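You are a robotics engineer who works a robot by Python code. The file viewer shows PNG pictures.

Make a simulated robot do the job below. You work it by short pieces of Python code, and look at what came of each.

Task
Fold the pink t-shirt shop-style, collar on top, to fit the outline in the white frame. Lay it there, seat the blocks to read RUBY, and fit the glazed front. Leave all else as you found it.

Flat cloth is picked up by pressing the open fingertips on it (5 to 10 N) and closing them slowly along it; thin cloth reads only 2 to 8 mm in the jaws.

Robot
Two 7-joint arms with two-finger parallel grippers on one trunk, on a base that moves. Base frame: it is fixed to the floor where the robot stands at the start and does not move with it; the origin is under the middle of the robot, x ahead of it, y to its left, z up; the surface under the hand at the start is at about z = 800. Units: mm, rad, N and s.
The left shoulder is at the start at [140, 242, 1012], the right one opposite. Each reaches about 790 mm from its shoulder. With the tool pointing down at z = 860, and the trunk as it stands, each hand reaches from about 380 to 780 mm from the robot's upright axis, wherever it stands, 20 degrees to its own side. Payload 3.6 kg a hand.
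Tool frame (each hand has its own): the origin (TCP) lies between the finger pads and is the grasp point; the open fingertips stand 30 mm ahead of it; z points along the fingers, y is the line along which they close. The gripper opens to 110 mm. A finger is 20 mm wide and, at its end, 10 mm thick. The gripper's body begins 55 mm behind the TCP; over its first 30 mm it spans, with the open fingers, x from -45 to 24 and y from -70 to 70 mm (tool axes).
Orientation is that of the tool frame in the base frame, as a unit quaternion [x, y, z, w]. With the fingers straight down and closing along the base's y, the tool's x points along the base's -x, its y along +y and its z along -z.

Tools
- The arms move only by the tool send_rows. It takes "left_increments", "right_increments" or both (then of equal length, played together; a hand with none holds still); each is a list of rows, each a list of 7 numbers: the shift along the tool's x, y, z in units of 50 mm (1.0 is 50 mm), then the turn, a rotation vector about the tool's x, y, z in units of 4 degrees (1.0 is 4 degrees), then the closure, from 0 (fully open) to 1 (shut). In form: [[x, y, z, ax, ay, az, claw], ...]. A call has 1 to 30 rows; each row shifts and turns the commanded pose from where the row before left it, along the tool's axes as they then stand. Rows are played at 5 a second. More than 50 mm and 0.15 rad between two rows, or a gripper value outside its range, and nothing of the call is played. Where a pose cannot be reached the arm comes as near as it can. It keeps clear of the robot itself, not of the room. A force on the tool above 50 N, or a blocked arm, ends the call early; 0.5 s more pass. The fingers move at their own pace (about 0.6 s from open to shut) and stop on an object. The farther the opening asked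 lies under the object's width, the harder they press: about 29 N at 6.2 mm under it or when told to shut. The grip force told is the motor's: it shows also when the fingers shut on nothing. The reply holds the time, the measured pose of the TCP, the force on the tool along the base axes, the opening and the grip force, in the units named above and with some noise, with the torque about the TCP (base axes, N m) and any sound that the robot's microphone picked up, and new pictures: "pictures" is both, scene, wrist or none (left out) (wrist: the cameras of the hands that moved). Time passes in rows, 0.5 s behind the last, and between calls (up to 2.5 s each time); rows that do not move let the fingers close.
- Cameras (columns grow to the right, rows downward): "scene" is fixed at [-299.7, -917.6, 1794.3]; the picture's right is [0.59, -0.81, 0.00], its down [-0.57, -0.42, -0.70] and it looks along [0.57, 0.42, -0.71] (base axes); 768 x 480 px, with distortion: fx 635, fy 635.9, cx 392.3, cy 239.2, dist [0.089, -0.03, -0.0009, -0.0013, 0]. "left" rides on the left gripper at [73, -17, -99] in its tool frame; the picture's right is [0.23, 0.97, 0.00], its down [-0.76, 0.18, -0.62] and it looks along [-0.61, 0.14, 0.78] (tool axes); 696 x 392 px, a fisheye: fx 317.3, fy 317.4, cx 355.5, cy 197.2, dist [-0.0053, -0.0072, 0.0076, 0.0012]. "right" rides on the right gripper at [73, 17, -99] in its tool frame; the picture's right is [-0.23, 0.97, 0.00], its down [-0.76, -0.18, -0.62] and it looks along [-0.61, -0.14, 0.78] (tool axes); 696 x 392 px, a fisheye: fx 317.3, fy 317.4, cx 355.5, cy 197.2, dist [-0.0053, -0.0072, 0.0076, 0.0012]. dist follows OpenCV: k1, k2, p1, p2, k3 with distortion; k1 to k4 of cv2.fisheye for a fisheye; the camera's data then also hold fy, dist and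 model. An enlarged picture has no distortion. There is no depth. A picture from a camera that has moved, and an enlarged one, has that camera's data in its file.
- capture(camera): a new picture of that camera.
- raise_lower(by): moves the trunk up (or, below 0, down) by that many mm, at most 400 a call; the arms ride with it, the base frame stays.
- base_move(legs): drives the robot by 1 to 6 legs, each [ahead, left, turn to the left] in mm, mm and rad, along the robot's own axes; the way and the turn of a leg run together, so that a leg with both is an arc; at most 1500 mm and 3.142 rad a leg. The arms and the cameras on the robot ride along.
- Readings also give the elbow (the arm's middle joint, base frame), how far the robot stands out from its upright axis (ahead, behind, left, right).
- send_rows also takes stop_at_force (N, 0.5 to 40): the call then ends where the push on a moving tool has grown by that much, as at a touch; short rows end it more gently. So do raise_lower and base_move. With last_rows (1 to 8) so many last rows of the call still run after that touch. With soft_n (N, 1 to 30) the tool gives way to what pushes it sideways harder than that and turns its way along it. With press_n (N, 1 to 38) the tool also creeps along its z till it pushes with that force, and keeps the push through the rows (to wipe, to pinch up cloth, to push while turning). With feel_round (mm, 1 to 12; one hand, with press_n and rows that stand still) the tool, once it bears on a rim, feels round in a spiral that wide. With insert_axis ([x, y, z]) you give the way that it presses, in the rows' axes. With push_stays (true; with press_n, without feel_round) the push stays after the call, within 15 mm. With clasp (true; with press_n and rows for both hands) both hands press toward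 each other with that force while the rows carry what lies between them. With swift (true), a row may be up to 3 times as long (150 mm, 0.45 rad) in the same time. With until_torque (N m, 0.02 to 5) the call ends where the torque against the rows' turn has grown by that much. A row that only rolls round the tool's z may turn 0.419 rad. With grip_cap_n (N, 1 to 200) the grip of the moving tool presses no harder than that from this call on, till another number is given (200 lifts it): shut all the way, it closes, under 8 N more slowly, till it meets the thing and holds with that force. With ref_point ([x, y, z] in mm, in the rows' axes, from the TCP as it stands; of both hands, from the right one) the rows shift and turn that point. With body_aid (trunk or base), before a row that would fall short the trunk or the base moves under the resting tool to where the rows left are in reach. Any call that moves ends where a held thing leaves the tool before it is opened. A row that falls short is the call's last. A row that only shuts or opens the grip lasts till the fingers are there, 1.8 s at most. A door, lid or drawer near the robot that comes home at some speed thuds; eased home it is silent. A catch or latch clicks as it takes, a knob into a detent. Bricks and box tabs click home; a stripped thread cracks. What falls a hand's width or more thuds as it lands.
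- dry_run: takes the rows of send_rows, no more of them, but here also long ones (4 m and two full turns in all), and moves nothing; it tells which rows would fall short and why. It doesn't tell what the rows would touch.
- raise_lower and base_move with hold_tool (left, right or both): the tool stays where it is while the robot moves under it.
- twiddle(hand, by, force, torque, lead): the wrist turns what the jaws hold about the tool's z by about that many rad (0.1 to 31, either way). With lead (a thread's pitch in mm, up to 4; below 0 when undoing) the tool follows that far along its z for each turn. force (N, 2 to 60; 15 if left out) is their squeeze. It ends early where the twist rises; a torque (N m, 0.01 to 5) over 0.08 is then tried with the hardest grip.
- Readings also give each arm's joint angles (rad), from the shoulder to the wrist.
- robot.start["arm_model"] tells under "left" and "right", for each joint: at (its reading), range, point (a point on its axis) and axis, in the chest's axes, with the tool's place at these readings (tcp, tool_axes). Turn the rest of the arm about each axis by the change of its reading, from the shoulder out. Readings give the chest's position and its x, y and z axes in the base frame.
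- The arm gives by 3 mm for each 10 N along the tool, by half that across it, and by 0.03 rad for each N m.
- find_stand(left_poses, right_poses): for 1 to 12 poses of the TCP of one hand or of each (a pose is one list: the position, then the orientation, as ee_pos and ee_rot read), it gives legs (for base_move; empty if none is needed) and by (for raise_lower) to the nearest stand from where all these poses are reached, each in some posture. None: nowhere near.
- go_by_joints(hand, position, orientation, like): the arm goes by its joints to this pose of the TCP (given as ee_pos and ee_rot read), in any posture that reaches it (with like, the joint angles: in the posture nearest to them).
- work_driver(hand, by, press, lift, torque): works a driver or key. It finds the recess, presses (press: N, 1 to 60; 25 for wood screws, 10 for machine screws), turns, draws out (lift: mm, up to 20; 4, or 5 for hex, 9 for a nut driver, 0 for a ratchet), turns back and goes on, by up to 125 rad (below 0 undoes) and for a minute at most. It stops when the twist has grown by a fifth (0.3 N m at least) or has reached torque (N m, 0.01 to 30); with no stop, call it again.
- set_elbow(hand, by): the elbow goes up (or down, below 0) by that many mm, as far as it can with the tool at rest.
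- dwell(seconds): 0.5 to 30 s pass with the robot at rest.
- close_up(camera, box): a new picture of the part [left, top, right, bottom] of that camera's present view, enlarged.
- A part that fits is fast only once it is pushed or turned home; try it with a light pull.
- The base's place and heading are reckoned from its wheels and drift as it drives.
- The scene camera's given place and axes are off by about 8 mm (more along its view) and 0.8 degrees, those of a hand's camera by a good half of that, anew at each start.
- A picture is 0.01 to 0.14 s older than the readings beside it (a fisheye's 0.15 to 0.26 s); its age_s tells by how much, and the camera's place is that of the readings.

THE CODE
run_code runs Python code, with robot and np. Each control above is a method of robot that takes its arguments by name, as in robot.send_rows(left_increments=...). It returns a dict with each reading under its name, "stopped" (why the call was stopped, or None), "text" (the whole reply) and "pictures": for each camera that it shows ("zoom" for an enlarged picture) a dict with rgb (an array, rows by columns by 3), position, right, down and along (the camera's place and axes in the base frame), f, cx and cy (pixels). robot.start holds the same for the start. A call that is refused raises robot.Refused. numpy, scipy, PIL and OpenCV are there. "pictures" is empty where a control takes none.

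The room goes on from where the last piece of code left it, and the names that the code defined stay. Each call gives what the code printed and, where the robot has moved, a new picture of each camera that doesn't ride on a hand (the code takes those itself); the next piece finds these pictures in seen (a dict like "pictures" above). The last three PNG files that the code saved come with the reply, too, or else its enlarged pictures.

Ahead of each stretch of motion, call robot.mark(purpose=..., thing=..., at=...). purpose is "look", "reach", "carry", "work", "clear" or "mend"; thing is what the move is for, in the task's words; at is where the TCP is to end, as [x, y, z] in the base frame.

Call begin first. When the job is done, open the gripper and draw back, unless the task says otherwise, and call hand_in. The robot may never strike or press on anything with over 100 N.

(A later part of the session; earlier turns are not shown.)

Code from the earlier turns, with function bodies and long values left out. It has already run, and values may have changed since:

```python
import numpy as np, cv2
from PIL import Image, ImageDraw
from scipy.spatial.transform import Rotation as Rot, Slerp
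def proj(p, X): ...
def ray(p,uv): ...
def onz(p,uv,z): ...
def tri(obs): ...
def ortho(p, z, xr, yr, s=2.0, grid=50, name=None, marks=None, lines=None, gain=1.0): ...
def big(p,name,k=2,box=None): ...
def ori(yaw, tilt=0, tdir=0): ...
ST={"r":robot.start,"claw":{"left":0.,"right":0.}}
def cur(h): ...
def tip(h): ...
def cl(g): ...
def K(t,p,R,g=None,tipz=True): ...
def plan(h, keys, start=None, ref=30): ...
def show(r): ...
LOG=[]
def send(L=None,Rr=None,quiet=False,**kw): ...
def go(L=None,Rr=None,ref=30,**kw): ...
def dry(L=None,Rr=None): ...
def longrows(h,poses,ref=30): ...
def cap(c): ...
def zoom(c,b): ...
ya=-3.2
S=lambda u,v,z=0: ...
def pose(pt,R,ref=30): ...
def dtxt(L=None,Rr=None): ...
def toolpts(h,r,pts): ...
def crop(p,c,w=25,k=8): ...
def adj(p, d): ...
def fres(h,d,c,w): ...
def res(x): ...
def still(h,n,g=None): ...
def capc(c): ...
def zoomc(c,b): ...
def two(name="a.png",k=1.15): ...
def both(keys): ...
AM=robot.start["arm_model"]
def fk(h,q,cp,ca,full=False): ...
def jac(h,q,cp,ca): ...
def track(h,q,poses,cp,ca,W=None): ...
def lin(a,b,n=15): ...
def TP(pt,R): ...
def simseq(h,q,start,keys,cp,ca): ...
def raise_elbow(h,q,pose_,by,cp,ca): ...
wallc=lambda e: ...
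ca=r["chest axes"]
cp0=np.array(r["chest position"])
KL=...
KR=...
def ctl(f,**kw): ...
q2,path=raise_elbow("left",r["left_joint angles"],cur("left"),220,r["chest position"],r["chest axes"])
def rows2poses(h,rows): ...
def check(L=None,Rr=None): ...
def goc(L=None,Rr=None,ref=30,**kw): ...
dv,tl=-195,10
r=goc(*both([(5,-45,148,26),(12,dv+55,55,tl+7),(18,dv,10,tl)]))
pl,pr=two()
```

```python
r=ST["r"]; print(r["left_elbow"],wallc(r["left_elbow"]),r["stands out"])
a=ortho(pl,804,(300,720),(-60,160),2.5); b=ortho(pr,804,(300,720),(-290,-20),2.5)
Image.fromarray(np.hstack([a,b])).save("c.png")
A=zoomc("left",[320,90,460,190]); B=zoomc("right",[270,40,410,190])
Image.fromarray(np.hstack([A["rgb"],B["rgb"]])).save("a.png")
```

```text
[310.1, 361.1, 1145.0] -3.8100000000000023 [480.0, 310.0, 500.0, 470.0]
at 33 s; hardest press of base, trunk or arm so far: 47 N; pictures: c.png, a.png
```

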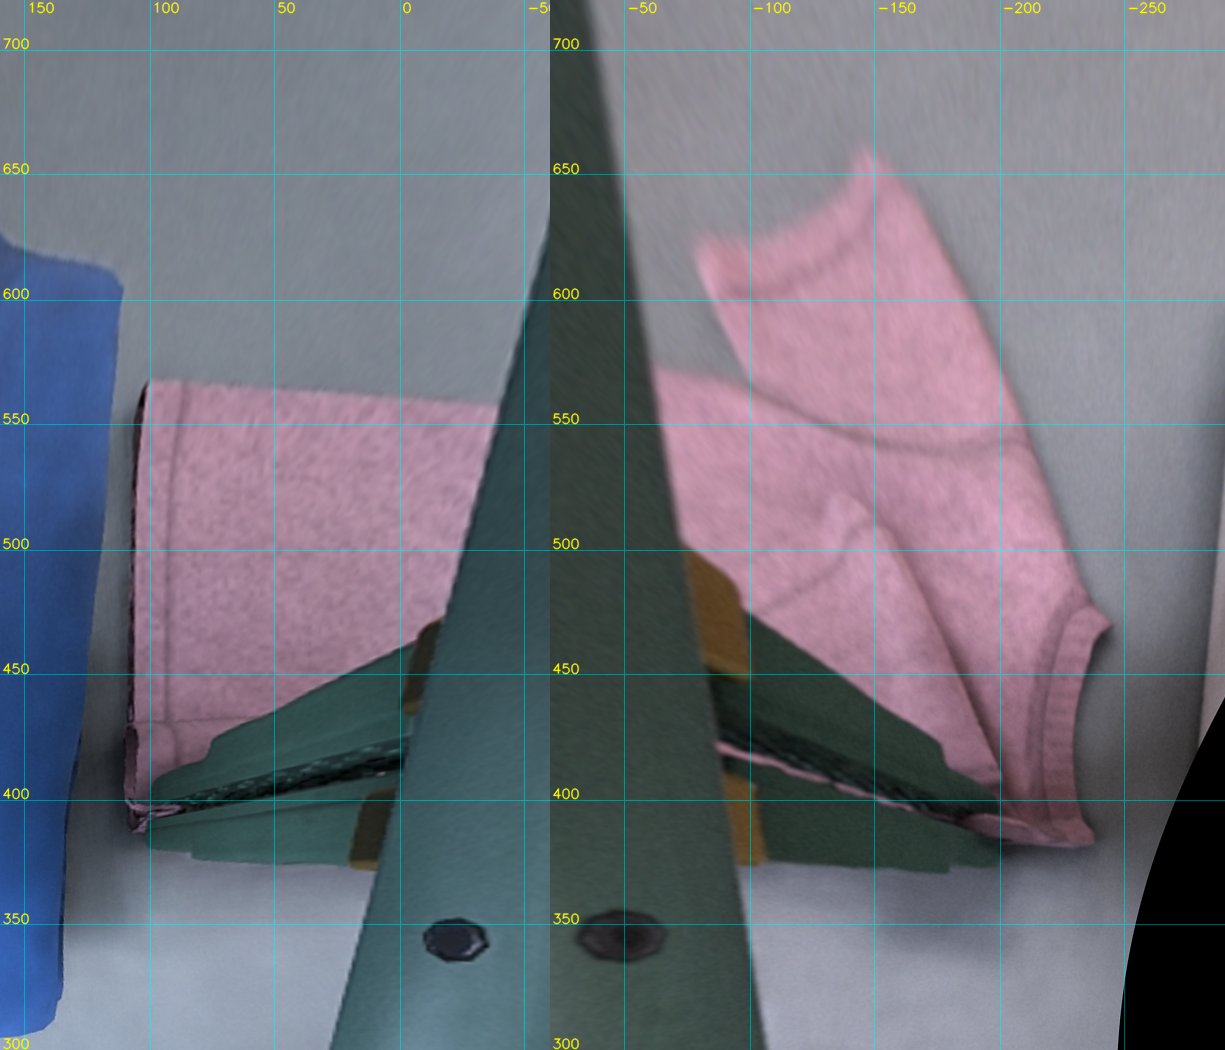

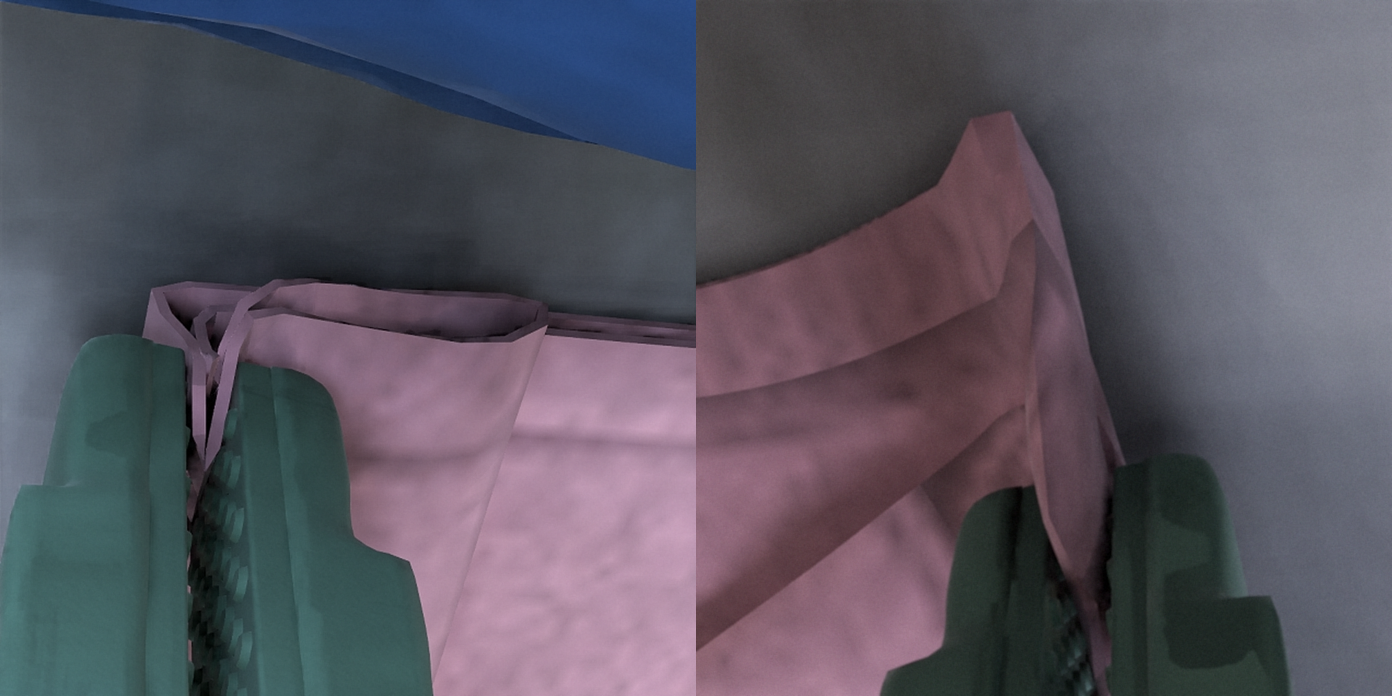

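```python
robot.mark(purpose="clear",thing="pink t-shirt",at=[470,-190,950])
a0,b0=tip("left"),tip("right")
L=[(3,a0+[0,-1,1],None,26),(7,a0+[2,-8,38],None,30),(15,[505,60,905],ori(-90+ya),32)]
Rr=[(3,b0+[0,0,1],None,26),(7,b0+[0,0,38],None,30),(15,[450,-215,935],ori(90+ya),38)]
a=plan("left",L)[0]; b=plan("right",Rr)[0]
o=track("left",ST["r"]["left_joint angles"],rows2poses("left",a),ST["r"]["chest position"],ST["r"]["chest axes"]); print([round(wallc(x[1])) for x in o])
t=dtxt(a,b); print(t)
if t.startswith("every") and min(wallc(x[1]) for x in o)>-6:
    r=send(a,b); print(r["left_elbow"],wallc(r["left_elbow"]))
    pl,pr=two()
    a=ortho(pl,805,(300,720),(-120,160),2.2); b=ortho(pr,805,(300,720),(-290,60),2.2)
    Image.fromarray(np.hstack([a,b])).save("c.png")
```

```text
[-2, -2, -2, -1, 0, 1, 3, 6, 11, 18, 28, 39, 50, 58, 61]
every row is in reach
left tip [505.9  61.5 904. ] rv [ -0.3   0.  -93.2] F [-0.7, 0.1, -0.1] gap 32.2 gf 0.1 q [2.522, 0.476, -2.046, 1.698, 2.583, -1.632, -0.099]
right tip [ 450.2 -214.3  934.5] rv [ 0.1 -0.1 87.1] F [-0.2, 0.0, 0.3] gap 37.7 gf 0.0 q [-0.707, 2.489, 1.389, 1.913, 2.621, -1.908, 0.312]
t 42.9 stopped: None | ["left joints allow a turn about the tool's z of: [3.84, -3.491]", "right joints allow a turn about the tool's z of: [2.793, -3.84]", 'the left forearm leant on something, up to 12 N', 'hardest press of base, trunk or arm so far: 47 N', 'stops so far: 1'] [76.1, -66.8, 1020.4] [-41.6, -68.3, -0.001]
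[339.0, 294.9, 1168.8] 59.5
at 43 s; hardest press of base, trunk or arm so far: 47 N; pictures: scene, a.png, c.png
```

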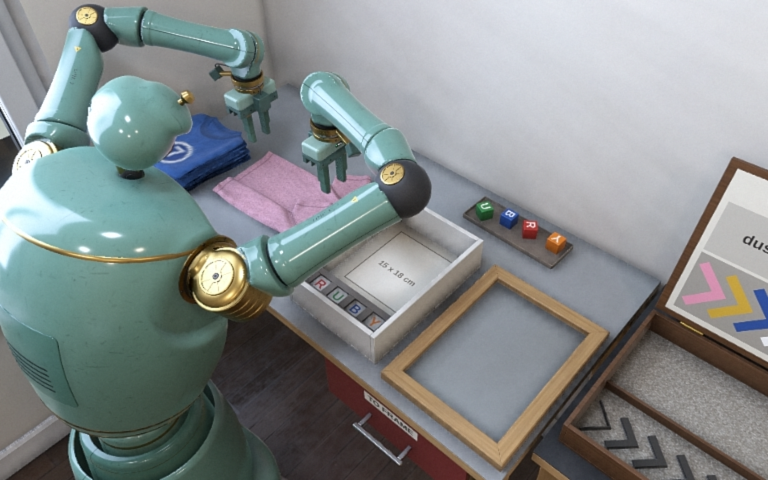

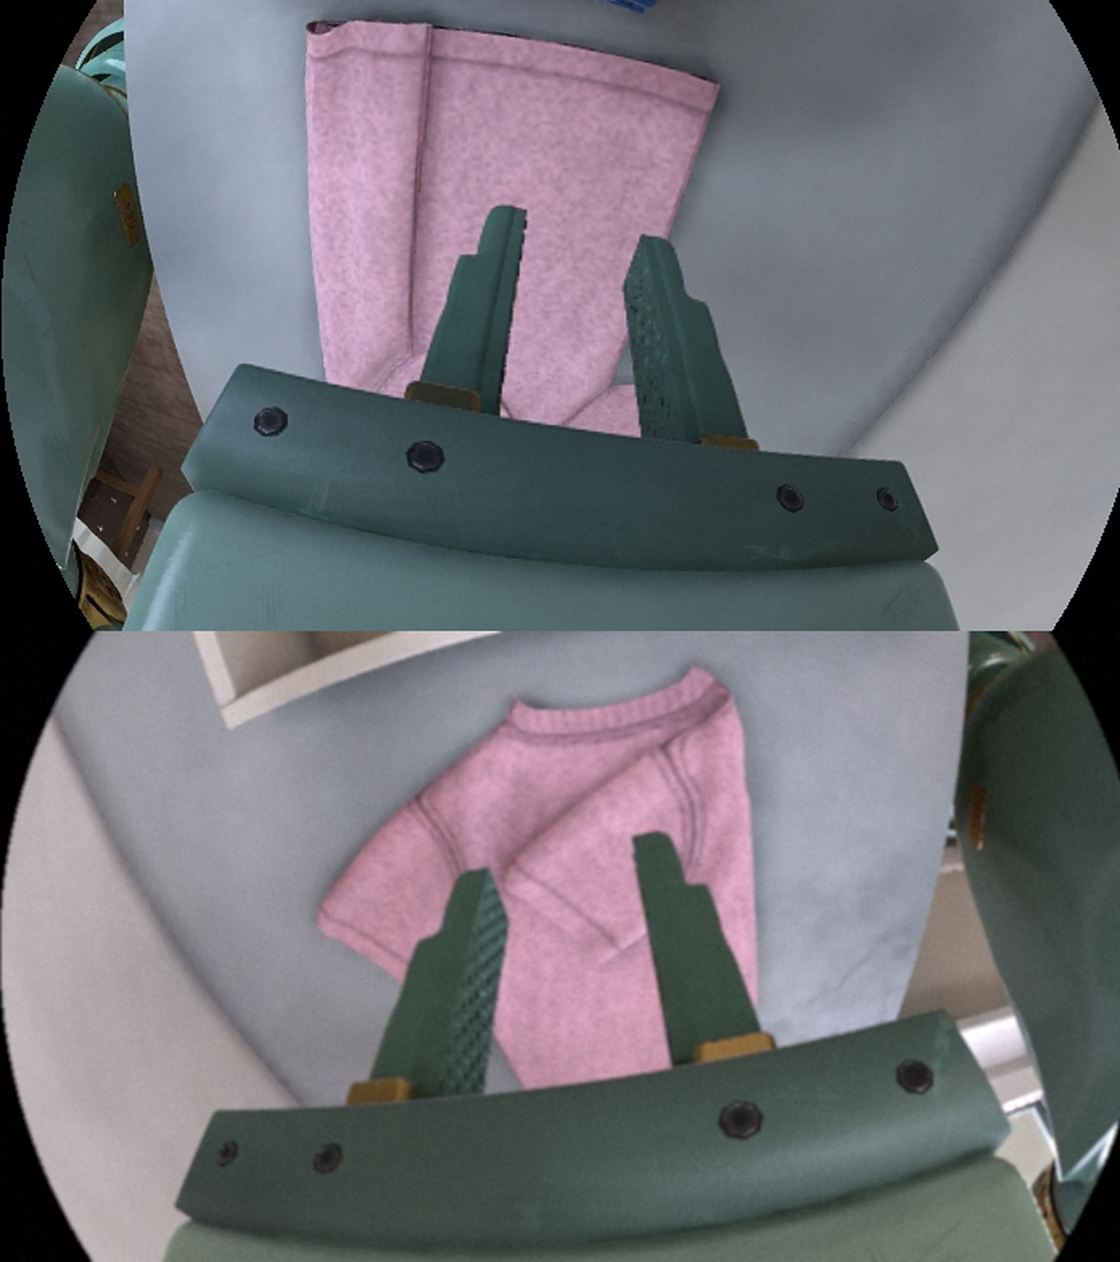

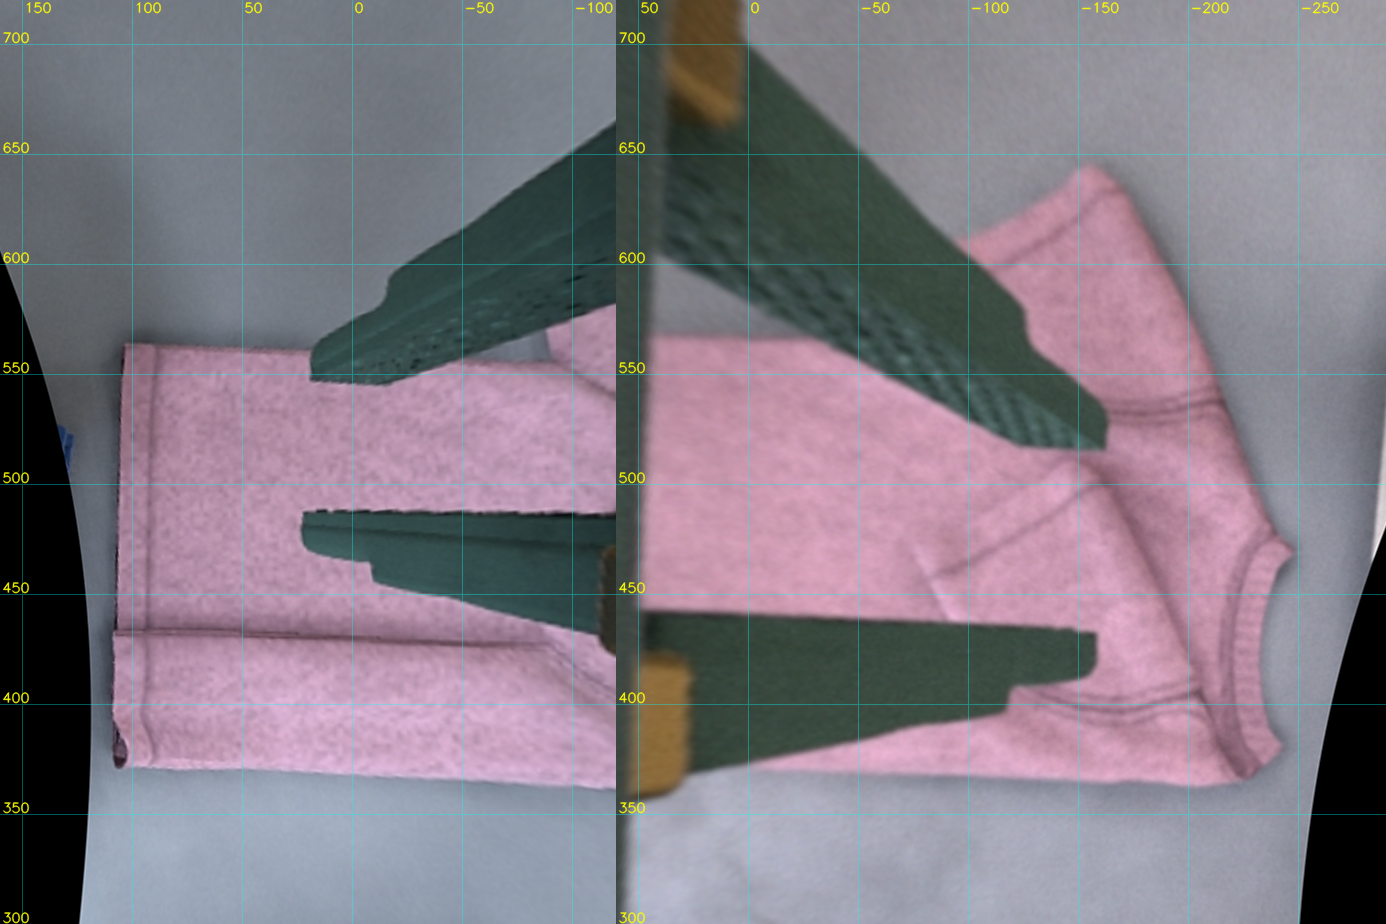

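```python
k=1.61
def aty(p,uv,y): o,w=ray(p,uv); return o+w*(y-o[1])/w[1]
for uv in [(135,130),(148,200),(152,270),(135,330),(115,400)]: print("belly L",aty(pl,(uv[0]/k,uv[1]/k),-68))
for uv in [(962,760),(955,810),(965,860),(985,930),(1015,1020)]: print("belly R",aty(pr,(uv[0]/k,(uv[1]-631)/k),-68))
print("edge",onz(pl,(126/k,100/k),800),onz(pl,(175/k,350/k),800),onz(pr,(966/k,40/k),800),onz(pr,(930/k,280/k),800))
r=ST["r"]; cpB=np.array(r["chest position"])-[-45,-66,0]; caB=np.array(r["chest axes"])
def stand(x,y,th):
    Rz=Rot.from_euler("z",th,degrees=True); return Rz.apply(cpB)+[x,y,0], Rz.apply(caB)
def manifold(h,pose_,cp,ca,q0):
    q,e,err=track(h,q0,[pose_]*4,cp,ca)[-1]
    if err>2: return None
    rg=np.array(AM[h]["range"]); out=[(q,e)]
    for sg in (1,-1):
        qq=q.copy(); prev=None
        for _ in range(60):
            J=jac(h,qq,cp,ca)[0]; n=np.linalg.svd(J)[2][-1]
            n=n*(sg*np.sign(n[0]) if prev is None else np.sign(n@prev)); prev=n
            qq,e,err=track(h,qq+n*.08,[pose_],cp,ca)[-1]
            if err>2 or ((qq<rg[:,0]+.01)|(qq>rg[:,1]-.01)).any(): break
            out.append((qq,e))
    return out
qL=np.array(r["left_joint angles"]); qR=np.array(r["right_joint angles"])
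qRn=qR.copy(); qRn[0]+=np.pi; qRn[1]=np.pi-qR[1]; qRn[2]-=np.pi
print(qRn,fk("right",qRn,r["chest position"],r["chest axes"])[0],cur("right")[0])
for st in [(-45,-170,0),(-45,-200,10),(-45,-200,15),(-45,-230,15),(-45,-230,20)]:
    cp,ca=stand(*st); o=[]
    for pt,R in [([548,92,802],ori(-92)),([480,95,812],ori(-92,25,-2)),([385,90,812],ori(0))]:
        m=manifold("left",TP(pt,R),cp,ca,qL); o.append(None if m is None else round(min(wallc(e) for q,e in m)))
    o2=[]
    for pt,R in [([620,-145,802],ori(88)),([390,-140,815],ori(88,25,-2)),([490,90,812],ori(180)),([490,-215,802],ori(180))]:
        q,e,err=track("right",qRn,[TP(pt,R)]*6,cp,ca)[-1]; o2.append((round(err),q[3].round(2)))
    print(st,"left worst wall",o,"right",o2)
```

```text
belly L [-97.2 -68.  490.2]
belly L [110.  -68.  682.8]
belly L [204.8 -68.  786. ]
belly L [238.2 -68.  849. ]
belly L [263.9 -68.  905.3]
belly R [ 40.7 -68.  594.2]
belly R [131.6 -68.  698.1]
belly R [176.8 -68.  773.9]
belly R [213.9 -68.  851.2]
belly R [240.1 -68.  923.7]
edge [234.7  69.  800. ] [ 213.8 -135.5  800. ] [ 210.7 -222.3  800. ] [226.6 -49.3 800. ]
[ 2.4  0.7 -1.8  1.9  2.6 -1.9  0.3] [ 449.6 -213.6  964.8] [ 450.2 -214.4  964.5]
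(-45, -170, 0) left worst wall [75, 16, 19] right [(0, np.float64(0.6)), (0, np.float64(2.13)), (92, np.float64(0.87)), (0, np.float64(1.69))]
(-45, -200, 10) left worst wall [111, 37, 40] right [(0, np.float64(0.99)), (0, np.float64(2.21)), (57, np.float64(0.84)), (0, np.float64(1.85))]
(-45, -200, 15) left worst wall [126, 42, 45] right [(0, np.float64(1.17)), (0, np.float64(2.3)), (17, np.float64(0.77)), (0, np.float64(1.95))]
(-45, -230, 15) left worst wall [144, 61, 63] right [(0, np.float64(1.06)), (0, np.float64(2.2)), (34, np.float64(0.69)), (0, np.float64(1.89))]
(-45, -230, 20) left worst wall [164, 68, 70] right [(0, np.float64(1.23)), (0, np.float64(2.29)), (0, np.float64(0.52)), (0, np.float64(1.99))]
at 43 s; hardest press of base, trunk or arm so far: 47 N; pictures: none, as the robot has not moved
```

```python
def solve(h,pose_,cp,ca,q0,n=8): return track(h,q0,[pose_]*n,cp,ca)[-1]
def feas(h,pose_,cp,ca,seeds):
    best=None
    for q0 in seeds:
        q,e,err=solve(h,pose_,cp,ca,q0,4)
        if best is None or err<best[2]: best=(q,e,err)
        if err<1: break
    return best
rng=np.random.default_rng(0)
seedsF=[qR]+[np.clip(qR+rng.normal(0,.3,7),np.array(AM["right"]["range"])[:,0],np.array(AM["right"]["range"])[:,1]) for _ in range(5)]
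for st in [(-45,-170,22),(-45,-170,28),(-45,-200,28),(-45,-200,35),(-45,-230,35),(-45,-220,42)]:
    cp,ca=stand(*st); o=[]
    for pt,R in [([548,92,802],ori(-92)),([480,95,812],ori(-92,25,-2)),([385,90,812],ori(0)),([380,-215,802],ori(0))]:
        m=manifold("left",TP(pt,R),cp,ca,qL); o.append(None if m is None else round(min(wallc(e) for q,e in m)))
    o2=[]
    for pt,R in [([620,-145,802],ori(88)),([390,-140,815],ori(88,20,-2)),([490,90,812],ori(180)),([490,-215,802],ori(180))]:
        q,e,err=feas("right",TP(pt,R),cp,ca,seedsF); o2.append((round(err),float(q[1].round(2)),float(q[3].round(2))))
    print(st,"left worst wall",o,"right flipped",o2)
cp,ca=stand(-45,-220,17)
qa=qR; qb=solve("right",TP([620,-145,940],ori(88)),cp,ca,qRn)[0]; print(qb.round(2).tolist())
for t in np.linspace(0,1,11):
    tcp,Rt,pts,_=fk("right",qa+(qb-qa)*t,cp,ca); print(round(t,1),tcp,tcp+Rt[:,2]*30,pts[3])
```

```text
(-45, -170, 22) left worst wall [142, 37, 41, None] right flipped [(0, 2.5, 1.45), (11, 2.53, 2.5), (167, 2.55, 1.81), (0, 2.14, 2.14)]
(-45, -170, 28) left worst wall [184, 51, 54, None] right flipped [(0, 2.3, 1.59), (20, 2.48, 2.51), (106, 2.56, 1.8), (0, 1.94, 2.23)]
(-45, -200, 28) left worst wall [199, 66, 69, None] right flipped [(0, 2.39, 1.52), (0, 2.56, 2.5), (148, 2.56, 1.73), (0, 2.05, 2.19)]
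(-45, -200, 35) left worst wall [None, 86, 89, None] right flipped [(0, 2.16, 1.66), (27, 2.41, 2.51), (72, 2.56, 1.72), (0, 1.81, 2.29)]
(-45, -230, 35) left worst wall [None, 104, 106, None] right flipped [(0, 2.25, 1.6), (4, 2.55, 2.51), (100, 2.56, 1.72), (0, 1.92, 2.25)]
(-45, -220, 42) left worst wall [None, 124, 126, None] right flipped [(0, 1.99, 1.74), (41, 2.32, 2.51), (31, 2.56, 1.63), (0, 1.64, 2.35)]
[2.3, 0.26, -1.8, 1.02, 2.64, -2.04, 0.18]
0.0 [ 471.3 -216.6  964.7] [ 471.3 -216.5  934.7] [ 429.3 -503.2 1142.3]
0.1 [ 541.6 -331.7 1004.1] [ 544.5 -331.9  974.2] [ 375.8 -578.6 1165.7]
0.2 [ 566.9 -451.5 1020.7] [ 570.9 -449.3  991. ] [ 320.9 -642.9 1148.7]
0.3 [ 566.9 -540.6  994.3] [ 570.9 -533.6  965.4] [ 282.9 -686.3 1097.8]
0.4 [ 567.8 -571.4  935.1] [ 570.7 -558.6  908.2] [ 274.9 -701.7 1029.5]
0.5 [ 582.2 -536.4  873.8] [ 582.4 -518.5  849.7] [ 299.9 -686.7  966.1]
0.6 [ 603.1 -450.8  838.6] [ 599.2 -430.3  817.1] [ 349.6 -644.4  928.7]
0.7 [ 616.3 -344.2  838.7] [ 608.  -324.8  817.5] [ 407.  -582.5  929.9]
0.8 [ 616.7 -247.1  864.9] [ 606.3 -232.1  841.1] [ 452.3 -511.2  970.9]
0.9 [ 614.  -178.9  907.2] [ 606.2 -171.   879.3] [ 469.3 -440.1 1041.4]
1.0 [ 620. -145.  970.] [ 620. -145.  940.] [ 449.9 -376.4 1124.1]
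at 43 s; hardest press of base, trunk or arm so far: 47 N; pictures: none, as the robot has not moved
```

```python
robot.mark(purpose="reach",thing="pink t-shirt",at=[470,-217,965])
th=np.radians(17); d=np.array([0,-153.])
# a leg's way and turn run together (an arc): chord = sinc * Rz(th/2) * leg
leg=Rot.from_euler("z",-th/2).apply([*d,0])[:2]/(np.sin(th/2)/(th/2))
r=ctl(robot.base_move,legs=[[float(leg[0]),float(leg[1]),float(th)]])
from scipy.optimize import minimize
cp,ca=r["chest position"],r["chest axes"]; qa=np.array(r["right_joint angles"])
tgt=TP([615,-160,925],ori(88))
qb=solve("right",tgt,cp,ca,qRn)[0]
def legs(qv,n=8):
    return [fk("right",a+(b-a)*t,cp,ca) for a,b in ((qa,qv),(qv,qb)) for t in np.linspace(0,1,n)]
def cost(qv):
    F=legs(qv); T=np.array([f[0]+f[1][:,2]*30 for f in F]); E=np.array([f[2][3] for f in F])
    tl=np.degrees(np.arccos(np.clip([-f[1][2,2] for f in F],-1,1)))
    return np.linalg.norm(np.diff(T,axis=0),axis=1).sum()+.2*(np.maximum(0,np.where(T[:,1]<-215,945,915)-T[:,2])**2).sum()+.3*(np.maximum(0,tl-20)**2).sum()+.1*(np.maximum(0,990-E[:,2])**2).sum()+.1*(np.maximum(0,380-T[:,0])**2).sum()
rg=np.array(AM["right"]["range"]); best=None
for s0 in range(4):
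    x0=(qa+qb)/2+rng.normal(0,.2,7)*(s0>0); x0[3]=2.2
    s=minimize(cost,x0,bounds=[(a+.08,b-.12) for a,b in rg],method="L-BFGS-B",options=dict(maxiter=60))
    print(round(s.fun),s.x.round(2).tolist())
    if best is None or s.fun<best.fun: best=s
qv=best.x
for f in legs(qv,6): print(f[0]+f[1][:,2]*30,f[2][3],np.degrees(np.arccos(-f[1][2,2])).round())
```

```text
left tip [445.7  56.7 904.2] rv [ -0.2   0.  -76.5] F [-0.1, -0.5, -0.2] gap 32.2 gf 0.1 q [2.522, 0.476, -2.046, 1.698, 2.583, -1.632, -0.099]
right tip [ 471.7 -224.1  934.2] rv [  0.1  -0.1 103.8] F [-0.1, 0.0, 0.0] gap 37.7 gf 0.1 q [-0.707, 2.485, 1.388, 1.915, 2.62, -1.908, 0.312]
t 44.6 stopped: None | ['hardest press of base, trunk or arm so far: 47 N', 'stops so far: 1'] [70.7, -189.7, 1020.6] [-44.6, -221.4, 0.291]
elbows [219.1, 232.0, 1168.9] [426.8, -510.0, 1142.0] wall 134 [610.0, 330.0, 440.0, 480.0]
729 [1.71, 1.35, -0.65, 2.39, 2.69, -2.18, 0.36]
729 [1.71, 1.35, -0.65, 2.39, 2.69, -2.18, -0.69]
729 [1.71, 1.35, -0.65, 2.39, 2.69, -2.18, 0.33]
729 [1.71, 1.35, -0.65, 2.39, 2.69, -2.18, 0.52]
[ 471.1 -224.4  934.6] [ 426.9 -510.8 1142. ] 0.0
[ 505.1 -356.5  989.7] [ 345.2 -595.5 1188.8] 12.0
[ 487.7 -453.5 1007.6] [ 269.5 -666.7 1164.8] 14.0
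[ 462.5 -480.2  986.7] [ 239.2 -706.9 1096.5] 14.0
[ 447.9 -441.4  966.9] [ 266.2 -709.  1033.4] 19.0
[ 430.8 -376.8  969.5] [ 326.7 -679.3 1020.4] 21.0
[ 430.8 -376.8  969.5] [ 326.7 -679.3 1020.4] 21.0
[ 469.7 -324.2  969.8] [ 379.8 -636.1 1020.2] 22.0
[ 504.7 -268.8  959. ] [ 421.5 -582.7 1033.2] 21.0
[ 537.  -218.2  940.7] [ 448.4 -522.7 1056.6] 18.0
[ 572.  -180.8  924.1] [ 458.6 -460.  1086.5] 11.0
[ 614.8 -160.1  925. ] [ 451.8 -397.8 1118.3] 0.0
at 45 s; hardest press of base, trunk or arm so far: 47 N; pictures: scene
```

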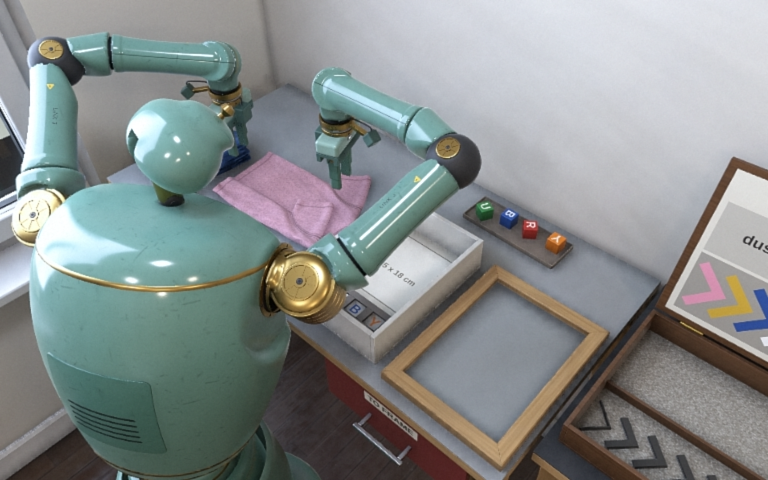

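```python
qv[6]=0.35
tcp,Rt,_,_=fk("right",qv,cp,ca)
robot.mark(purpose="reach",thing="pink t-shirt",at=[float(x) for x in tcp])
try:
    r=ctl(robot.go_by_joints,hand="right",position=[float(x) for x in tcp],orientation=[float(x) for x in Rot.from_matrix(Rt).as_quat()],like=[float(x) for x in qv])
except robot.Refused as e: print("refused",e)
```

```text
left tip [445.7  57.2 903.7] rv [ -0.2   0.  -76.5] F [-0.1, -0.1, -0.2] gap 32.2 gf 0.1 q [2.522, 0.476, -2.049, 1.698, 2.585, -1.63, -0.103]
right tip [ 430.9 -376.3  969.6] rv [  0.3 -24.3 101.7] F [-0.3, 0.0, 0.0] gap 37.7 gf 0.0 q [1.721, 1.347, -0.654, 2.384, 2.702, -2.19, 0.36]
t 49.0 stopped: None | ['hardest press of base, trunk or arm so far: 47 N', 'stops so far: 1'] [70.7, -189.0, 1020.8] [-44.6, -221.0, 0.291]
elbows [218.8, 231.9, 1170.2] [326.9, -678.0, 1021.0] wall 135 [610.0, 330.0, 440.0, 610.0]
at 49 s; hardest press of base, trunk or arm so far: 47 N; pictures: scene
```

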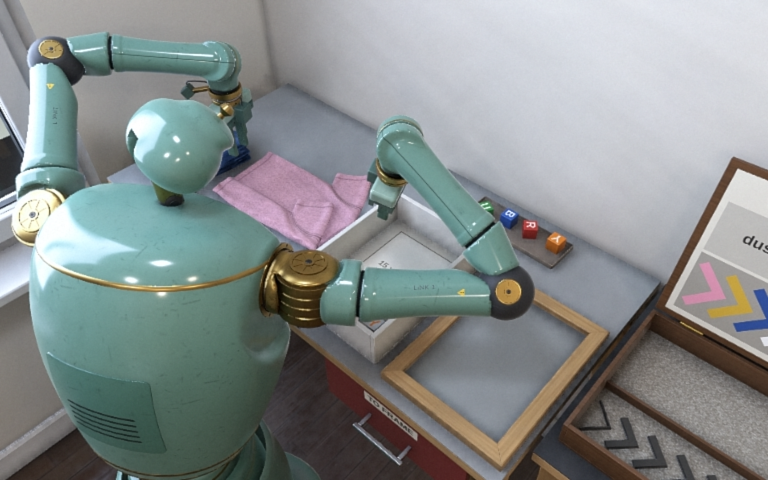

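```python
BOXC=np.array([388.,-397.]); BOXA=np.radians(-5.7); BOXH=np.array([164.,124.])
def boxd(X):
    d=(Rot.from_euler("z",-BOXA).apply(np.c_[X[:,:2]-BOXC,np.zeros(len(X))]))[:,:2]
    o=np.maximum(np.abs(d)-BOXH,0); return np.sqrt((o**2).sum(1)+np.maximum(X[:,2]-883,0)**2)
def armclr(h,q,cp,ca):
    pts=fk(h,q,cp,ca)[2]; t=np.linspace(0,1,8)[:,None]
    X=np.vstack([pts[1]+(pts[3]-pts[1])*t,pts[3]+(pts[5]-pts[3])*t]); return min((boxd(X)-58).min(),boxd(pts[3:4])[0]-68)
def check(L=None,Rr=None):
    r=ST["r"]; t=dtxt(L,Rr); print(t); ok=t.startswith("every row")
    for h,rows in (("left",L),("right",Rr)):
        if not rows: continue
        o=track(h,r[h+"_joint angles"],rows2poses(h,rows),r["chest position"],r["chest axes"])
        c=min(wallc(x[1]) for x in o); z=min(x[1][2] for x in o); b=min(armclr(h,x[0],r["chest position"],r["chest axes"]) for x in o)
        print(" ",h,"wall",round(c),"box",round(b),"elbow zmin",round(z),"end",o[-1][1],"q",o[-1][0].round(2).tolist(),"err",round(max(x[2] for x in o)))
        ok=ok and c>25 and b>15
    return ok
r=ST["r"]; cp,ca=r["chest position"],r["chest axes"]
KR=[([560,-220,925],ori(92)),([620,-148,870],ori(88)),([620,-148,802],ori(88)),([505,-148,920],ori(88,10,-2)),([400,-140,815],ori(88,20,-2)),([490,-215,860],ori(180)),([490,-215,802],ori(180)),([490,-60,950],ori(180)),([490,85,815],ori(180))]
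for up in (0,60,120):
    q=raise_elbow("right",r["right_joint angles"],cur("right"),up,cp,ca)[0] if up else r["right_joint angles"]
    o=simseq("right",q,cur("right"),KR,cp,ca)
    print(up,np.round(q,2).tolist(),"box",[round(min(armclr("right",x[0],cp,ca) for x in s)) for s in o],"z",[round(s[-1][1][2]) for s in o],"err",[round(max(x[2] for x in s)) for s in o],"q5",[float(s[-1][0][4].round(2)) for s in o],"q7",[float(s[-1][0][6].round(2)) for s in o])
print(dtxt(None,longrows("right",KR)))
big(zoom("scene",[195,130,395,270]),"a.png",1.8)
```

```text
0 [1.72, 1.35, -0.65, 2.38, 2.7, -2.19, 0.36] box [74, 42, -9, -2, 49, -14, -56, -38, 34] z [1037, 993, 942, 1043, 1000, 949, 895, 1039, 1027] err [0, 0, 0, 0, 0, 0, 0, 0, 10] q5 [2.63, 2.25, 2.02, 2.47, 2.16, 2.73, 2.56, 2.74, 2.23] q7 [0.73, 0.55, 0.45, 1.04, 1.49, -0.31, -0.36, -0.34, -1.23]
60 [2.93, 1.42, -1.96, 2.38, 2.59, -1.87, 0.09] box [88, 88, 85, 88, 88, 88, 86, 88, 76] z [1167, 1119, 1086, 1202, 1210, 1123, 1090, 1165, 1033] err [0, 0, 0, 0, 0, 0, 0, 0, 13] q5 [2.63, 2.6, 2.46, 2.47, 1.98, 2.39, 2.22, 2.72, 2.16] q7 [0.09, 0.01, -0.02, 0.4, 1.02, -1.15, -1.15, -1.13, -1.19]
120 [2.93, 1.42, -1.96, 2.38, 2.59, -1.87, 0.09] box [88, 88, 85, 88, 88, 88, 86, 88, 76] z [1167, 1119, 1086, 1202, 1210, 1123, 1090, 1165, 1033] err [0, 0, 0, 0, 0, 0, 0, 0, 13] q5 [2.63, 2.6, 2.46, 2.47, 1.98, 2.39, 2.22, 2.72, 2.16] q7 [0.09, 0.01, -0.02, 0.4, 1.02, -1.15, -1.15, -1.13, -1.19]
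right hand would fall short: row 9 (row 9: the arm would meet the other arm; short by 145.0 mm and 0.0 rad; no clear posture reaches the last pose from here; it does with the base 0.0 mm ahead and 100.0 to the left
at 49 s; hardest press of base, trunk or arm so far: 47 N; pictures: scene, a.png
```

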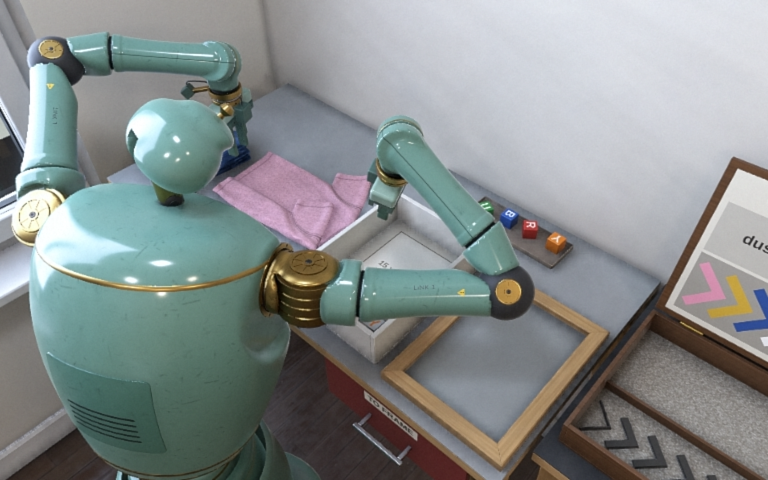

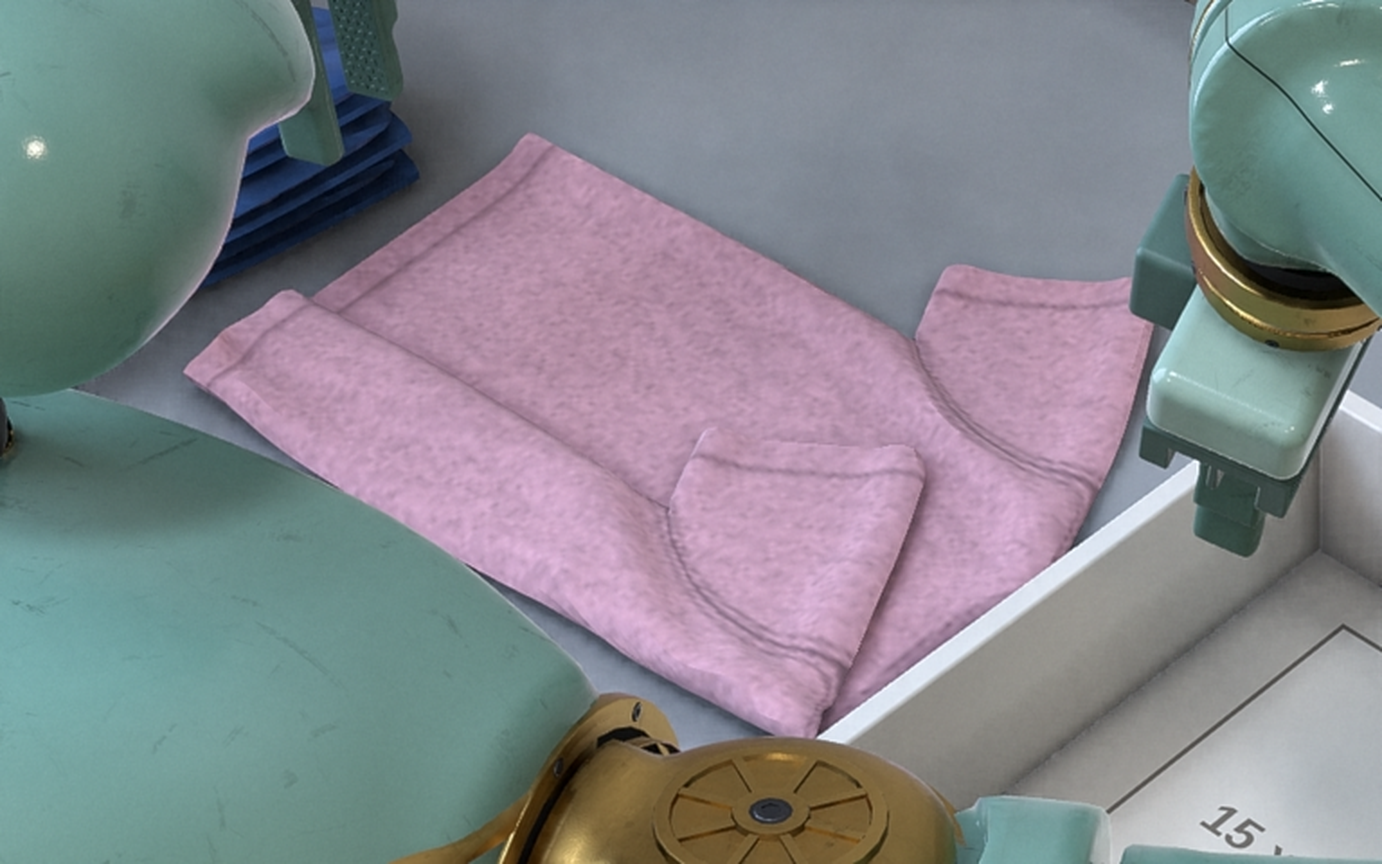

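```python
robot.mark(purpose="reach",thing="pink t-shirt",at=[620,-150,905])
L=[(14,[548,90,865],ori(-92),32)]
Rr=[(7,[545,-235,930],ori(92,-8,0),None),(14,[620,-150,875],ori(88),38)]
r=goc(L,Rr)
if r:
    q2,path=raise_elbow("right",r["right_joint angles"],cur("right"),130,r["chest position"],r["chest axes"]); print(path[-1],q2.round(2).tolist())
    r=ctl(robot.set_elbow,hand="right",by=130)
    pl,pr=two()
    a=ortho(pl,805,(340,700),(-60,160),2.8); b=ortho(pr,805,(340,700),(-270,-30),2.8)
    Image.fromarray(np.hstack([a,b])).save("c.png")
```

```text
every row is in reach
  left wall 134 box 339 elbow zmin 1107 end [ 279.6  196.4 1106.8] q [2.25, 0.31, -1.97, 1.15, 2.53, -1.75, -0.6] err 0
  right wall 715 box 43 elbow zmin 994 end [ 466.6 -373.6  993.6] q [1.79, 0.23, -1.04, 1.12, 2.27, -2.58, 0.58] err 0
left tip [548.2  89.9 865.7] rv [ -0.1   0.3 -91.9] F [-0.5, 0.1, 0.1] gap 32.2 gf 0.1 q [2.248, 0.307, -1.95, 1.152, 2.524, -1.768, -0.583]
right tip [ 619.9 -150.1  876.2] rv [ 0.3 -0.1 88.1] F [-0.1, 0.5, 0.2] gap 37.7 gf 0.1 q [1.957, 0.297, -1.358, 1.121, 2.32, -2.246, 0.377]
t 52.3 stopped: None | ["left joints allow a turn about the tool's z of: [3.142, -3.84]", "right joints allow a turn about the tool's z of: [3.142, -3.665]", 'hardest press of base, trunk or arm so far: 47 N', 'stops so far: 1'] [70.7, -189.0, 1020.7] [-44.6, -221.0, 0.291]
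[ 431.7 -362.7 1155.2] [2.44, 0.16, -2.35, 1.12, 2.83, -1.53, -0.17]
left tip [548.2  89.3 864.9] rv [ -0.1   0.3 -91.9] F [-0.3, -0.4, 0.3] gap 32.2 gf 0.0 q [2.239, 0.305, -1.951, 1.148, 2.519, -1.763, -0.586]
right tip [ 620.6 -150.9  875.9] rv [ 0.3 -0.4 87.7] F [-0.1, 0.1, 0.1] gap 37.7 gf 0.0 q [2.44, 0.155, -2.356, 1.121, 2.824, -1.524, -0.175]
t 54.0 stopped: None | ['hardest press of base, trunk or arm so far: 47 N', 'stops so far: 1'] [69.6, -189.7, 1022.8] [-44.6, -221.0, 0.291]
elbows [278.9, 196.0, 1105.8] [430.9, -363.9, 1156.9] wall 164 [720.0, 330.0, 390.0, 350.0]
at 54 s; hardest press of base, trunk or arm so far: 47 N; pictures: scene, a.png, c.png
```

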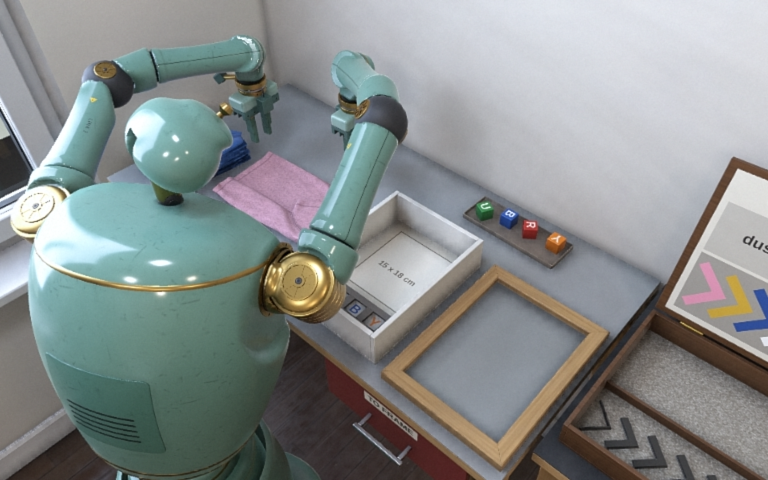

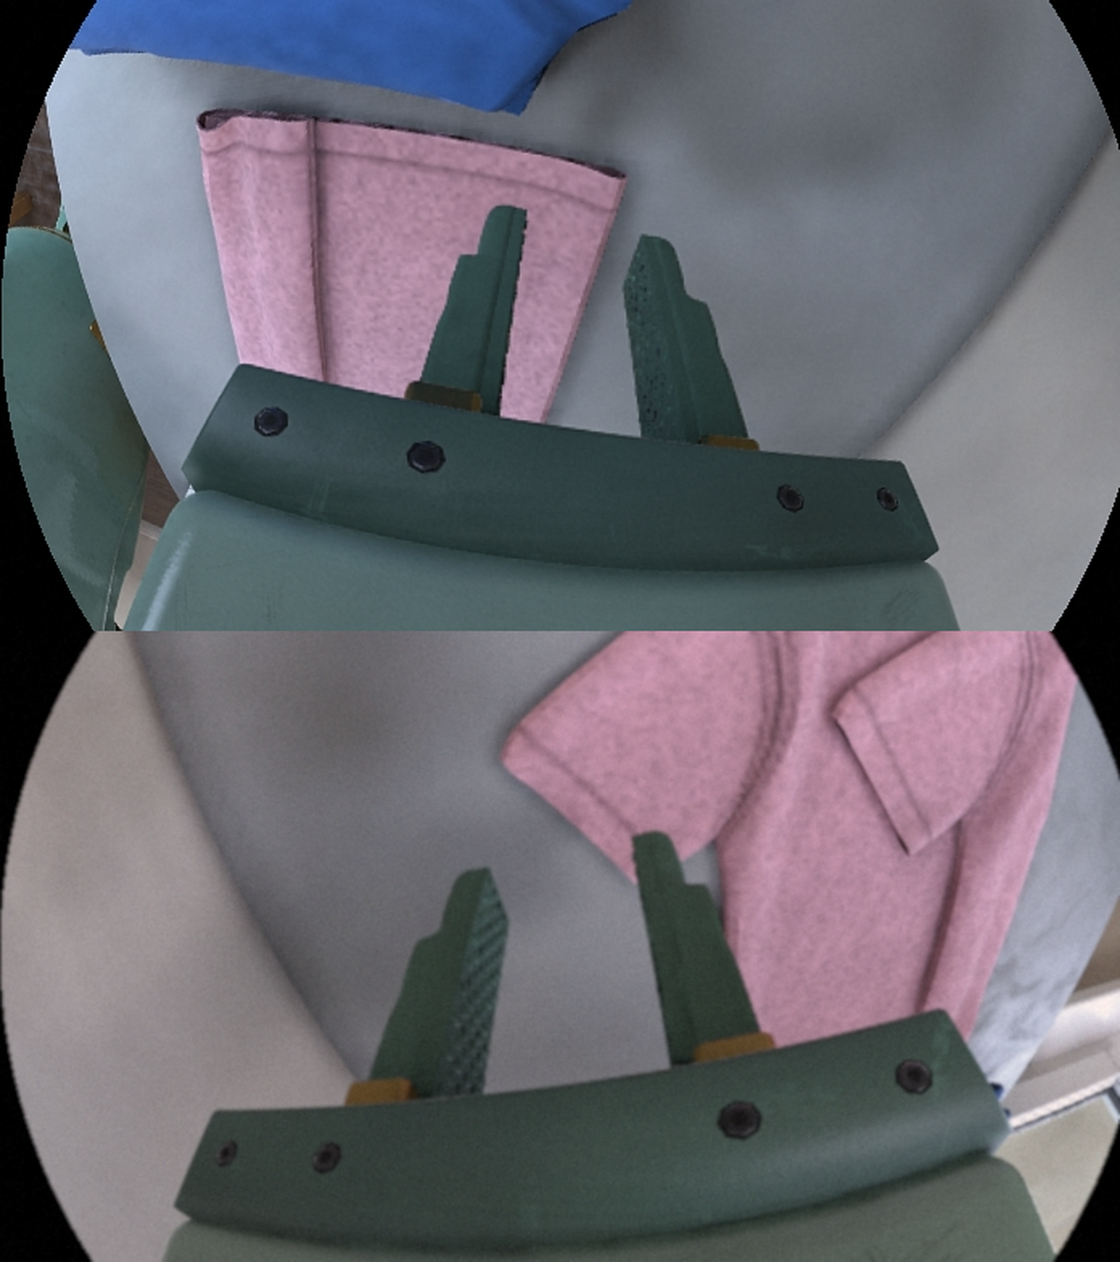

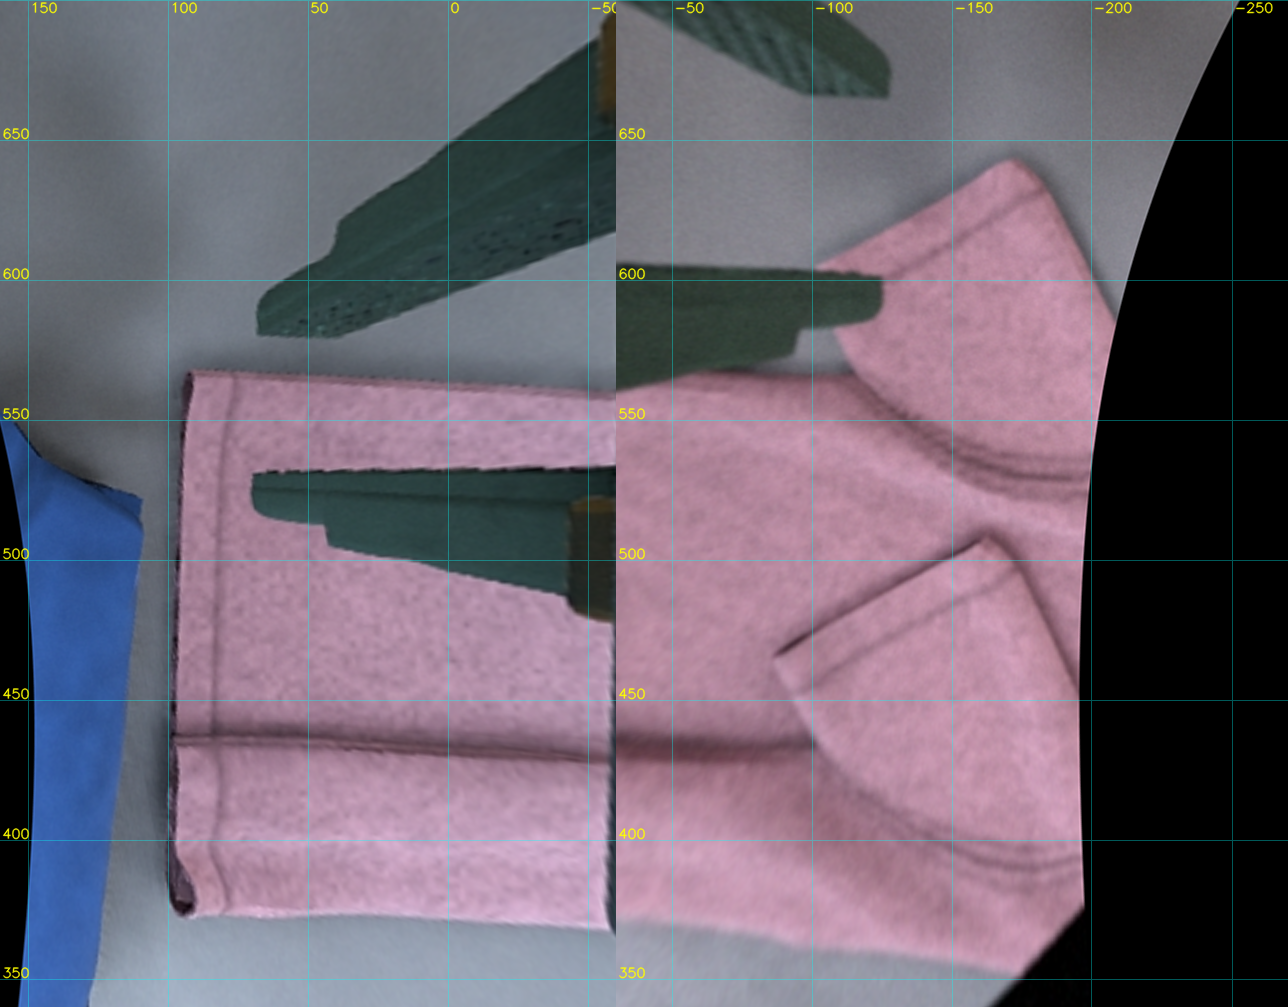

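```python
robot.mark(purpose="reach",thing="pink t-shirt",at=[617,-167,832])
r=goc([(7,[550,78,810],ori(-91),26)],[(7,[617,-167,810],ori(89),38)])
def pinchrows(h,shift,n=10,pre=5):
    R=cur(h)[1]; d=R.inv().apply(shift)/50/n; d[2]=0; c0=ST["claw"][h]
    return [[0,0,0,0,0,0,c0]]*pre+[[*map(float,d),0,0,0,float(c0+(1-c0)*(i+1)/n)] for i in range(n)]+[[0]*6+[1.]]*2
if r and not r["stopped"]:
    print(r["left_elbow"],r["right_elbow"])
    robot.mark(purpose="work",thing="pink t-shirt",at=[602,-167,832])
    r=send(pinchrows("left",[-10,0,0],8),pinchrows("right",[-16,0,0],8),press_n=7)
    pl,pr=two()
    A=zoomc("left",[310,90,430,190]); B=zoomc("right",[280,80,420,200])
    Image.fromarray(np.hstack([A["rgb"],B["rgb"]])).save("b.png")
```

```text
every row is in reach
  left wall 165 box 335 elbow zmin 1078 end [ 288.8  193.2 1078.2] q [2.15, 0.29, -1.97, 1.17, 2.41, -1.64, -0.59] err 0
  right wall 709 box 91 elbow zmin 1133 end [ 443.5 -374.5 1133.1] q [2.36, 0.2, -2.39, 1.23, 2.68, -1.34, -0.22] err 0
left tip [549.8  78.6 810.4] rv [  0.   -0.1 -91.1] F [-0.4, -0.2, 0.2] gap 26.1 gf 0.0 q [2.152, 0.295, -1.963, 1.182, 2.403, -1.639, -0.579]
right tip [ 616.2 -166.5  810.6] rv [-0.4  0.  89.4] F [-0.1, 0.4, -0.1] gap 37.7 gf 0.1 q [2.239, 0.304, -2.11, 1.239, 2.47, -1.532, -0.037]
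t 55.9 stopped: None | ["left joints allow a turn about the tool's z of: [2.967, -3.84]", "right joints allow a turn about the tool's z of: [3.316, -3.665]", 'hardest press of base, trunk or arm so far: 47 N', 'stops so far: 1'] [69.9, -189.2, 1021.4] [-44.6, -221.0, 0.291]
[287.8, 195.1, 1078.0] [458.0, -399.0, 1099.9]
left tip [540.2  78.6 800.8] rv [  0.4  -0.4 -91.1] F [1.1, 0.0, 5.3] gap 3.8 gf 6.0 q [2.145, 0.328, -1.963, 1.251, 2.361, -1.604, -0.557]
right tip [ 601.3 -166.4  802.6] rv [-0.5 -0.1 89.1] F [1.7, -0.4, 8.2] gap 4.3 gf 10.6 q [2.243, 0.325, -2.112, 1.326, 2.426, -1.491, 0.012]
t 59.3 stopped: None | ["left joints allow a turn about the tool's z of: [2.967, -3.84]", "right joints allow a turn about the tool's z of: [3.316, -3.665]", 'hardest press of base, trunk or arm so far: 47 N', 'stops so far: 1'] [69.5, -189.5, 1021.4] [-44.7, -221.0, 0.291]
at 59 s; hardest press of base, trunk or arm so far: 47 N; pictures: scene, a.png, b.png
```

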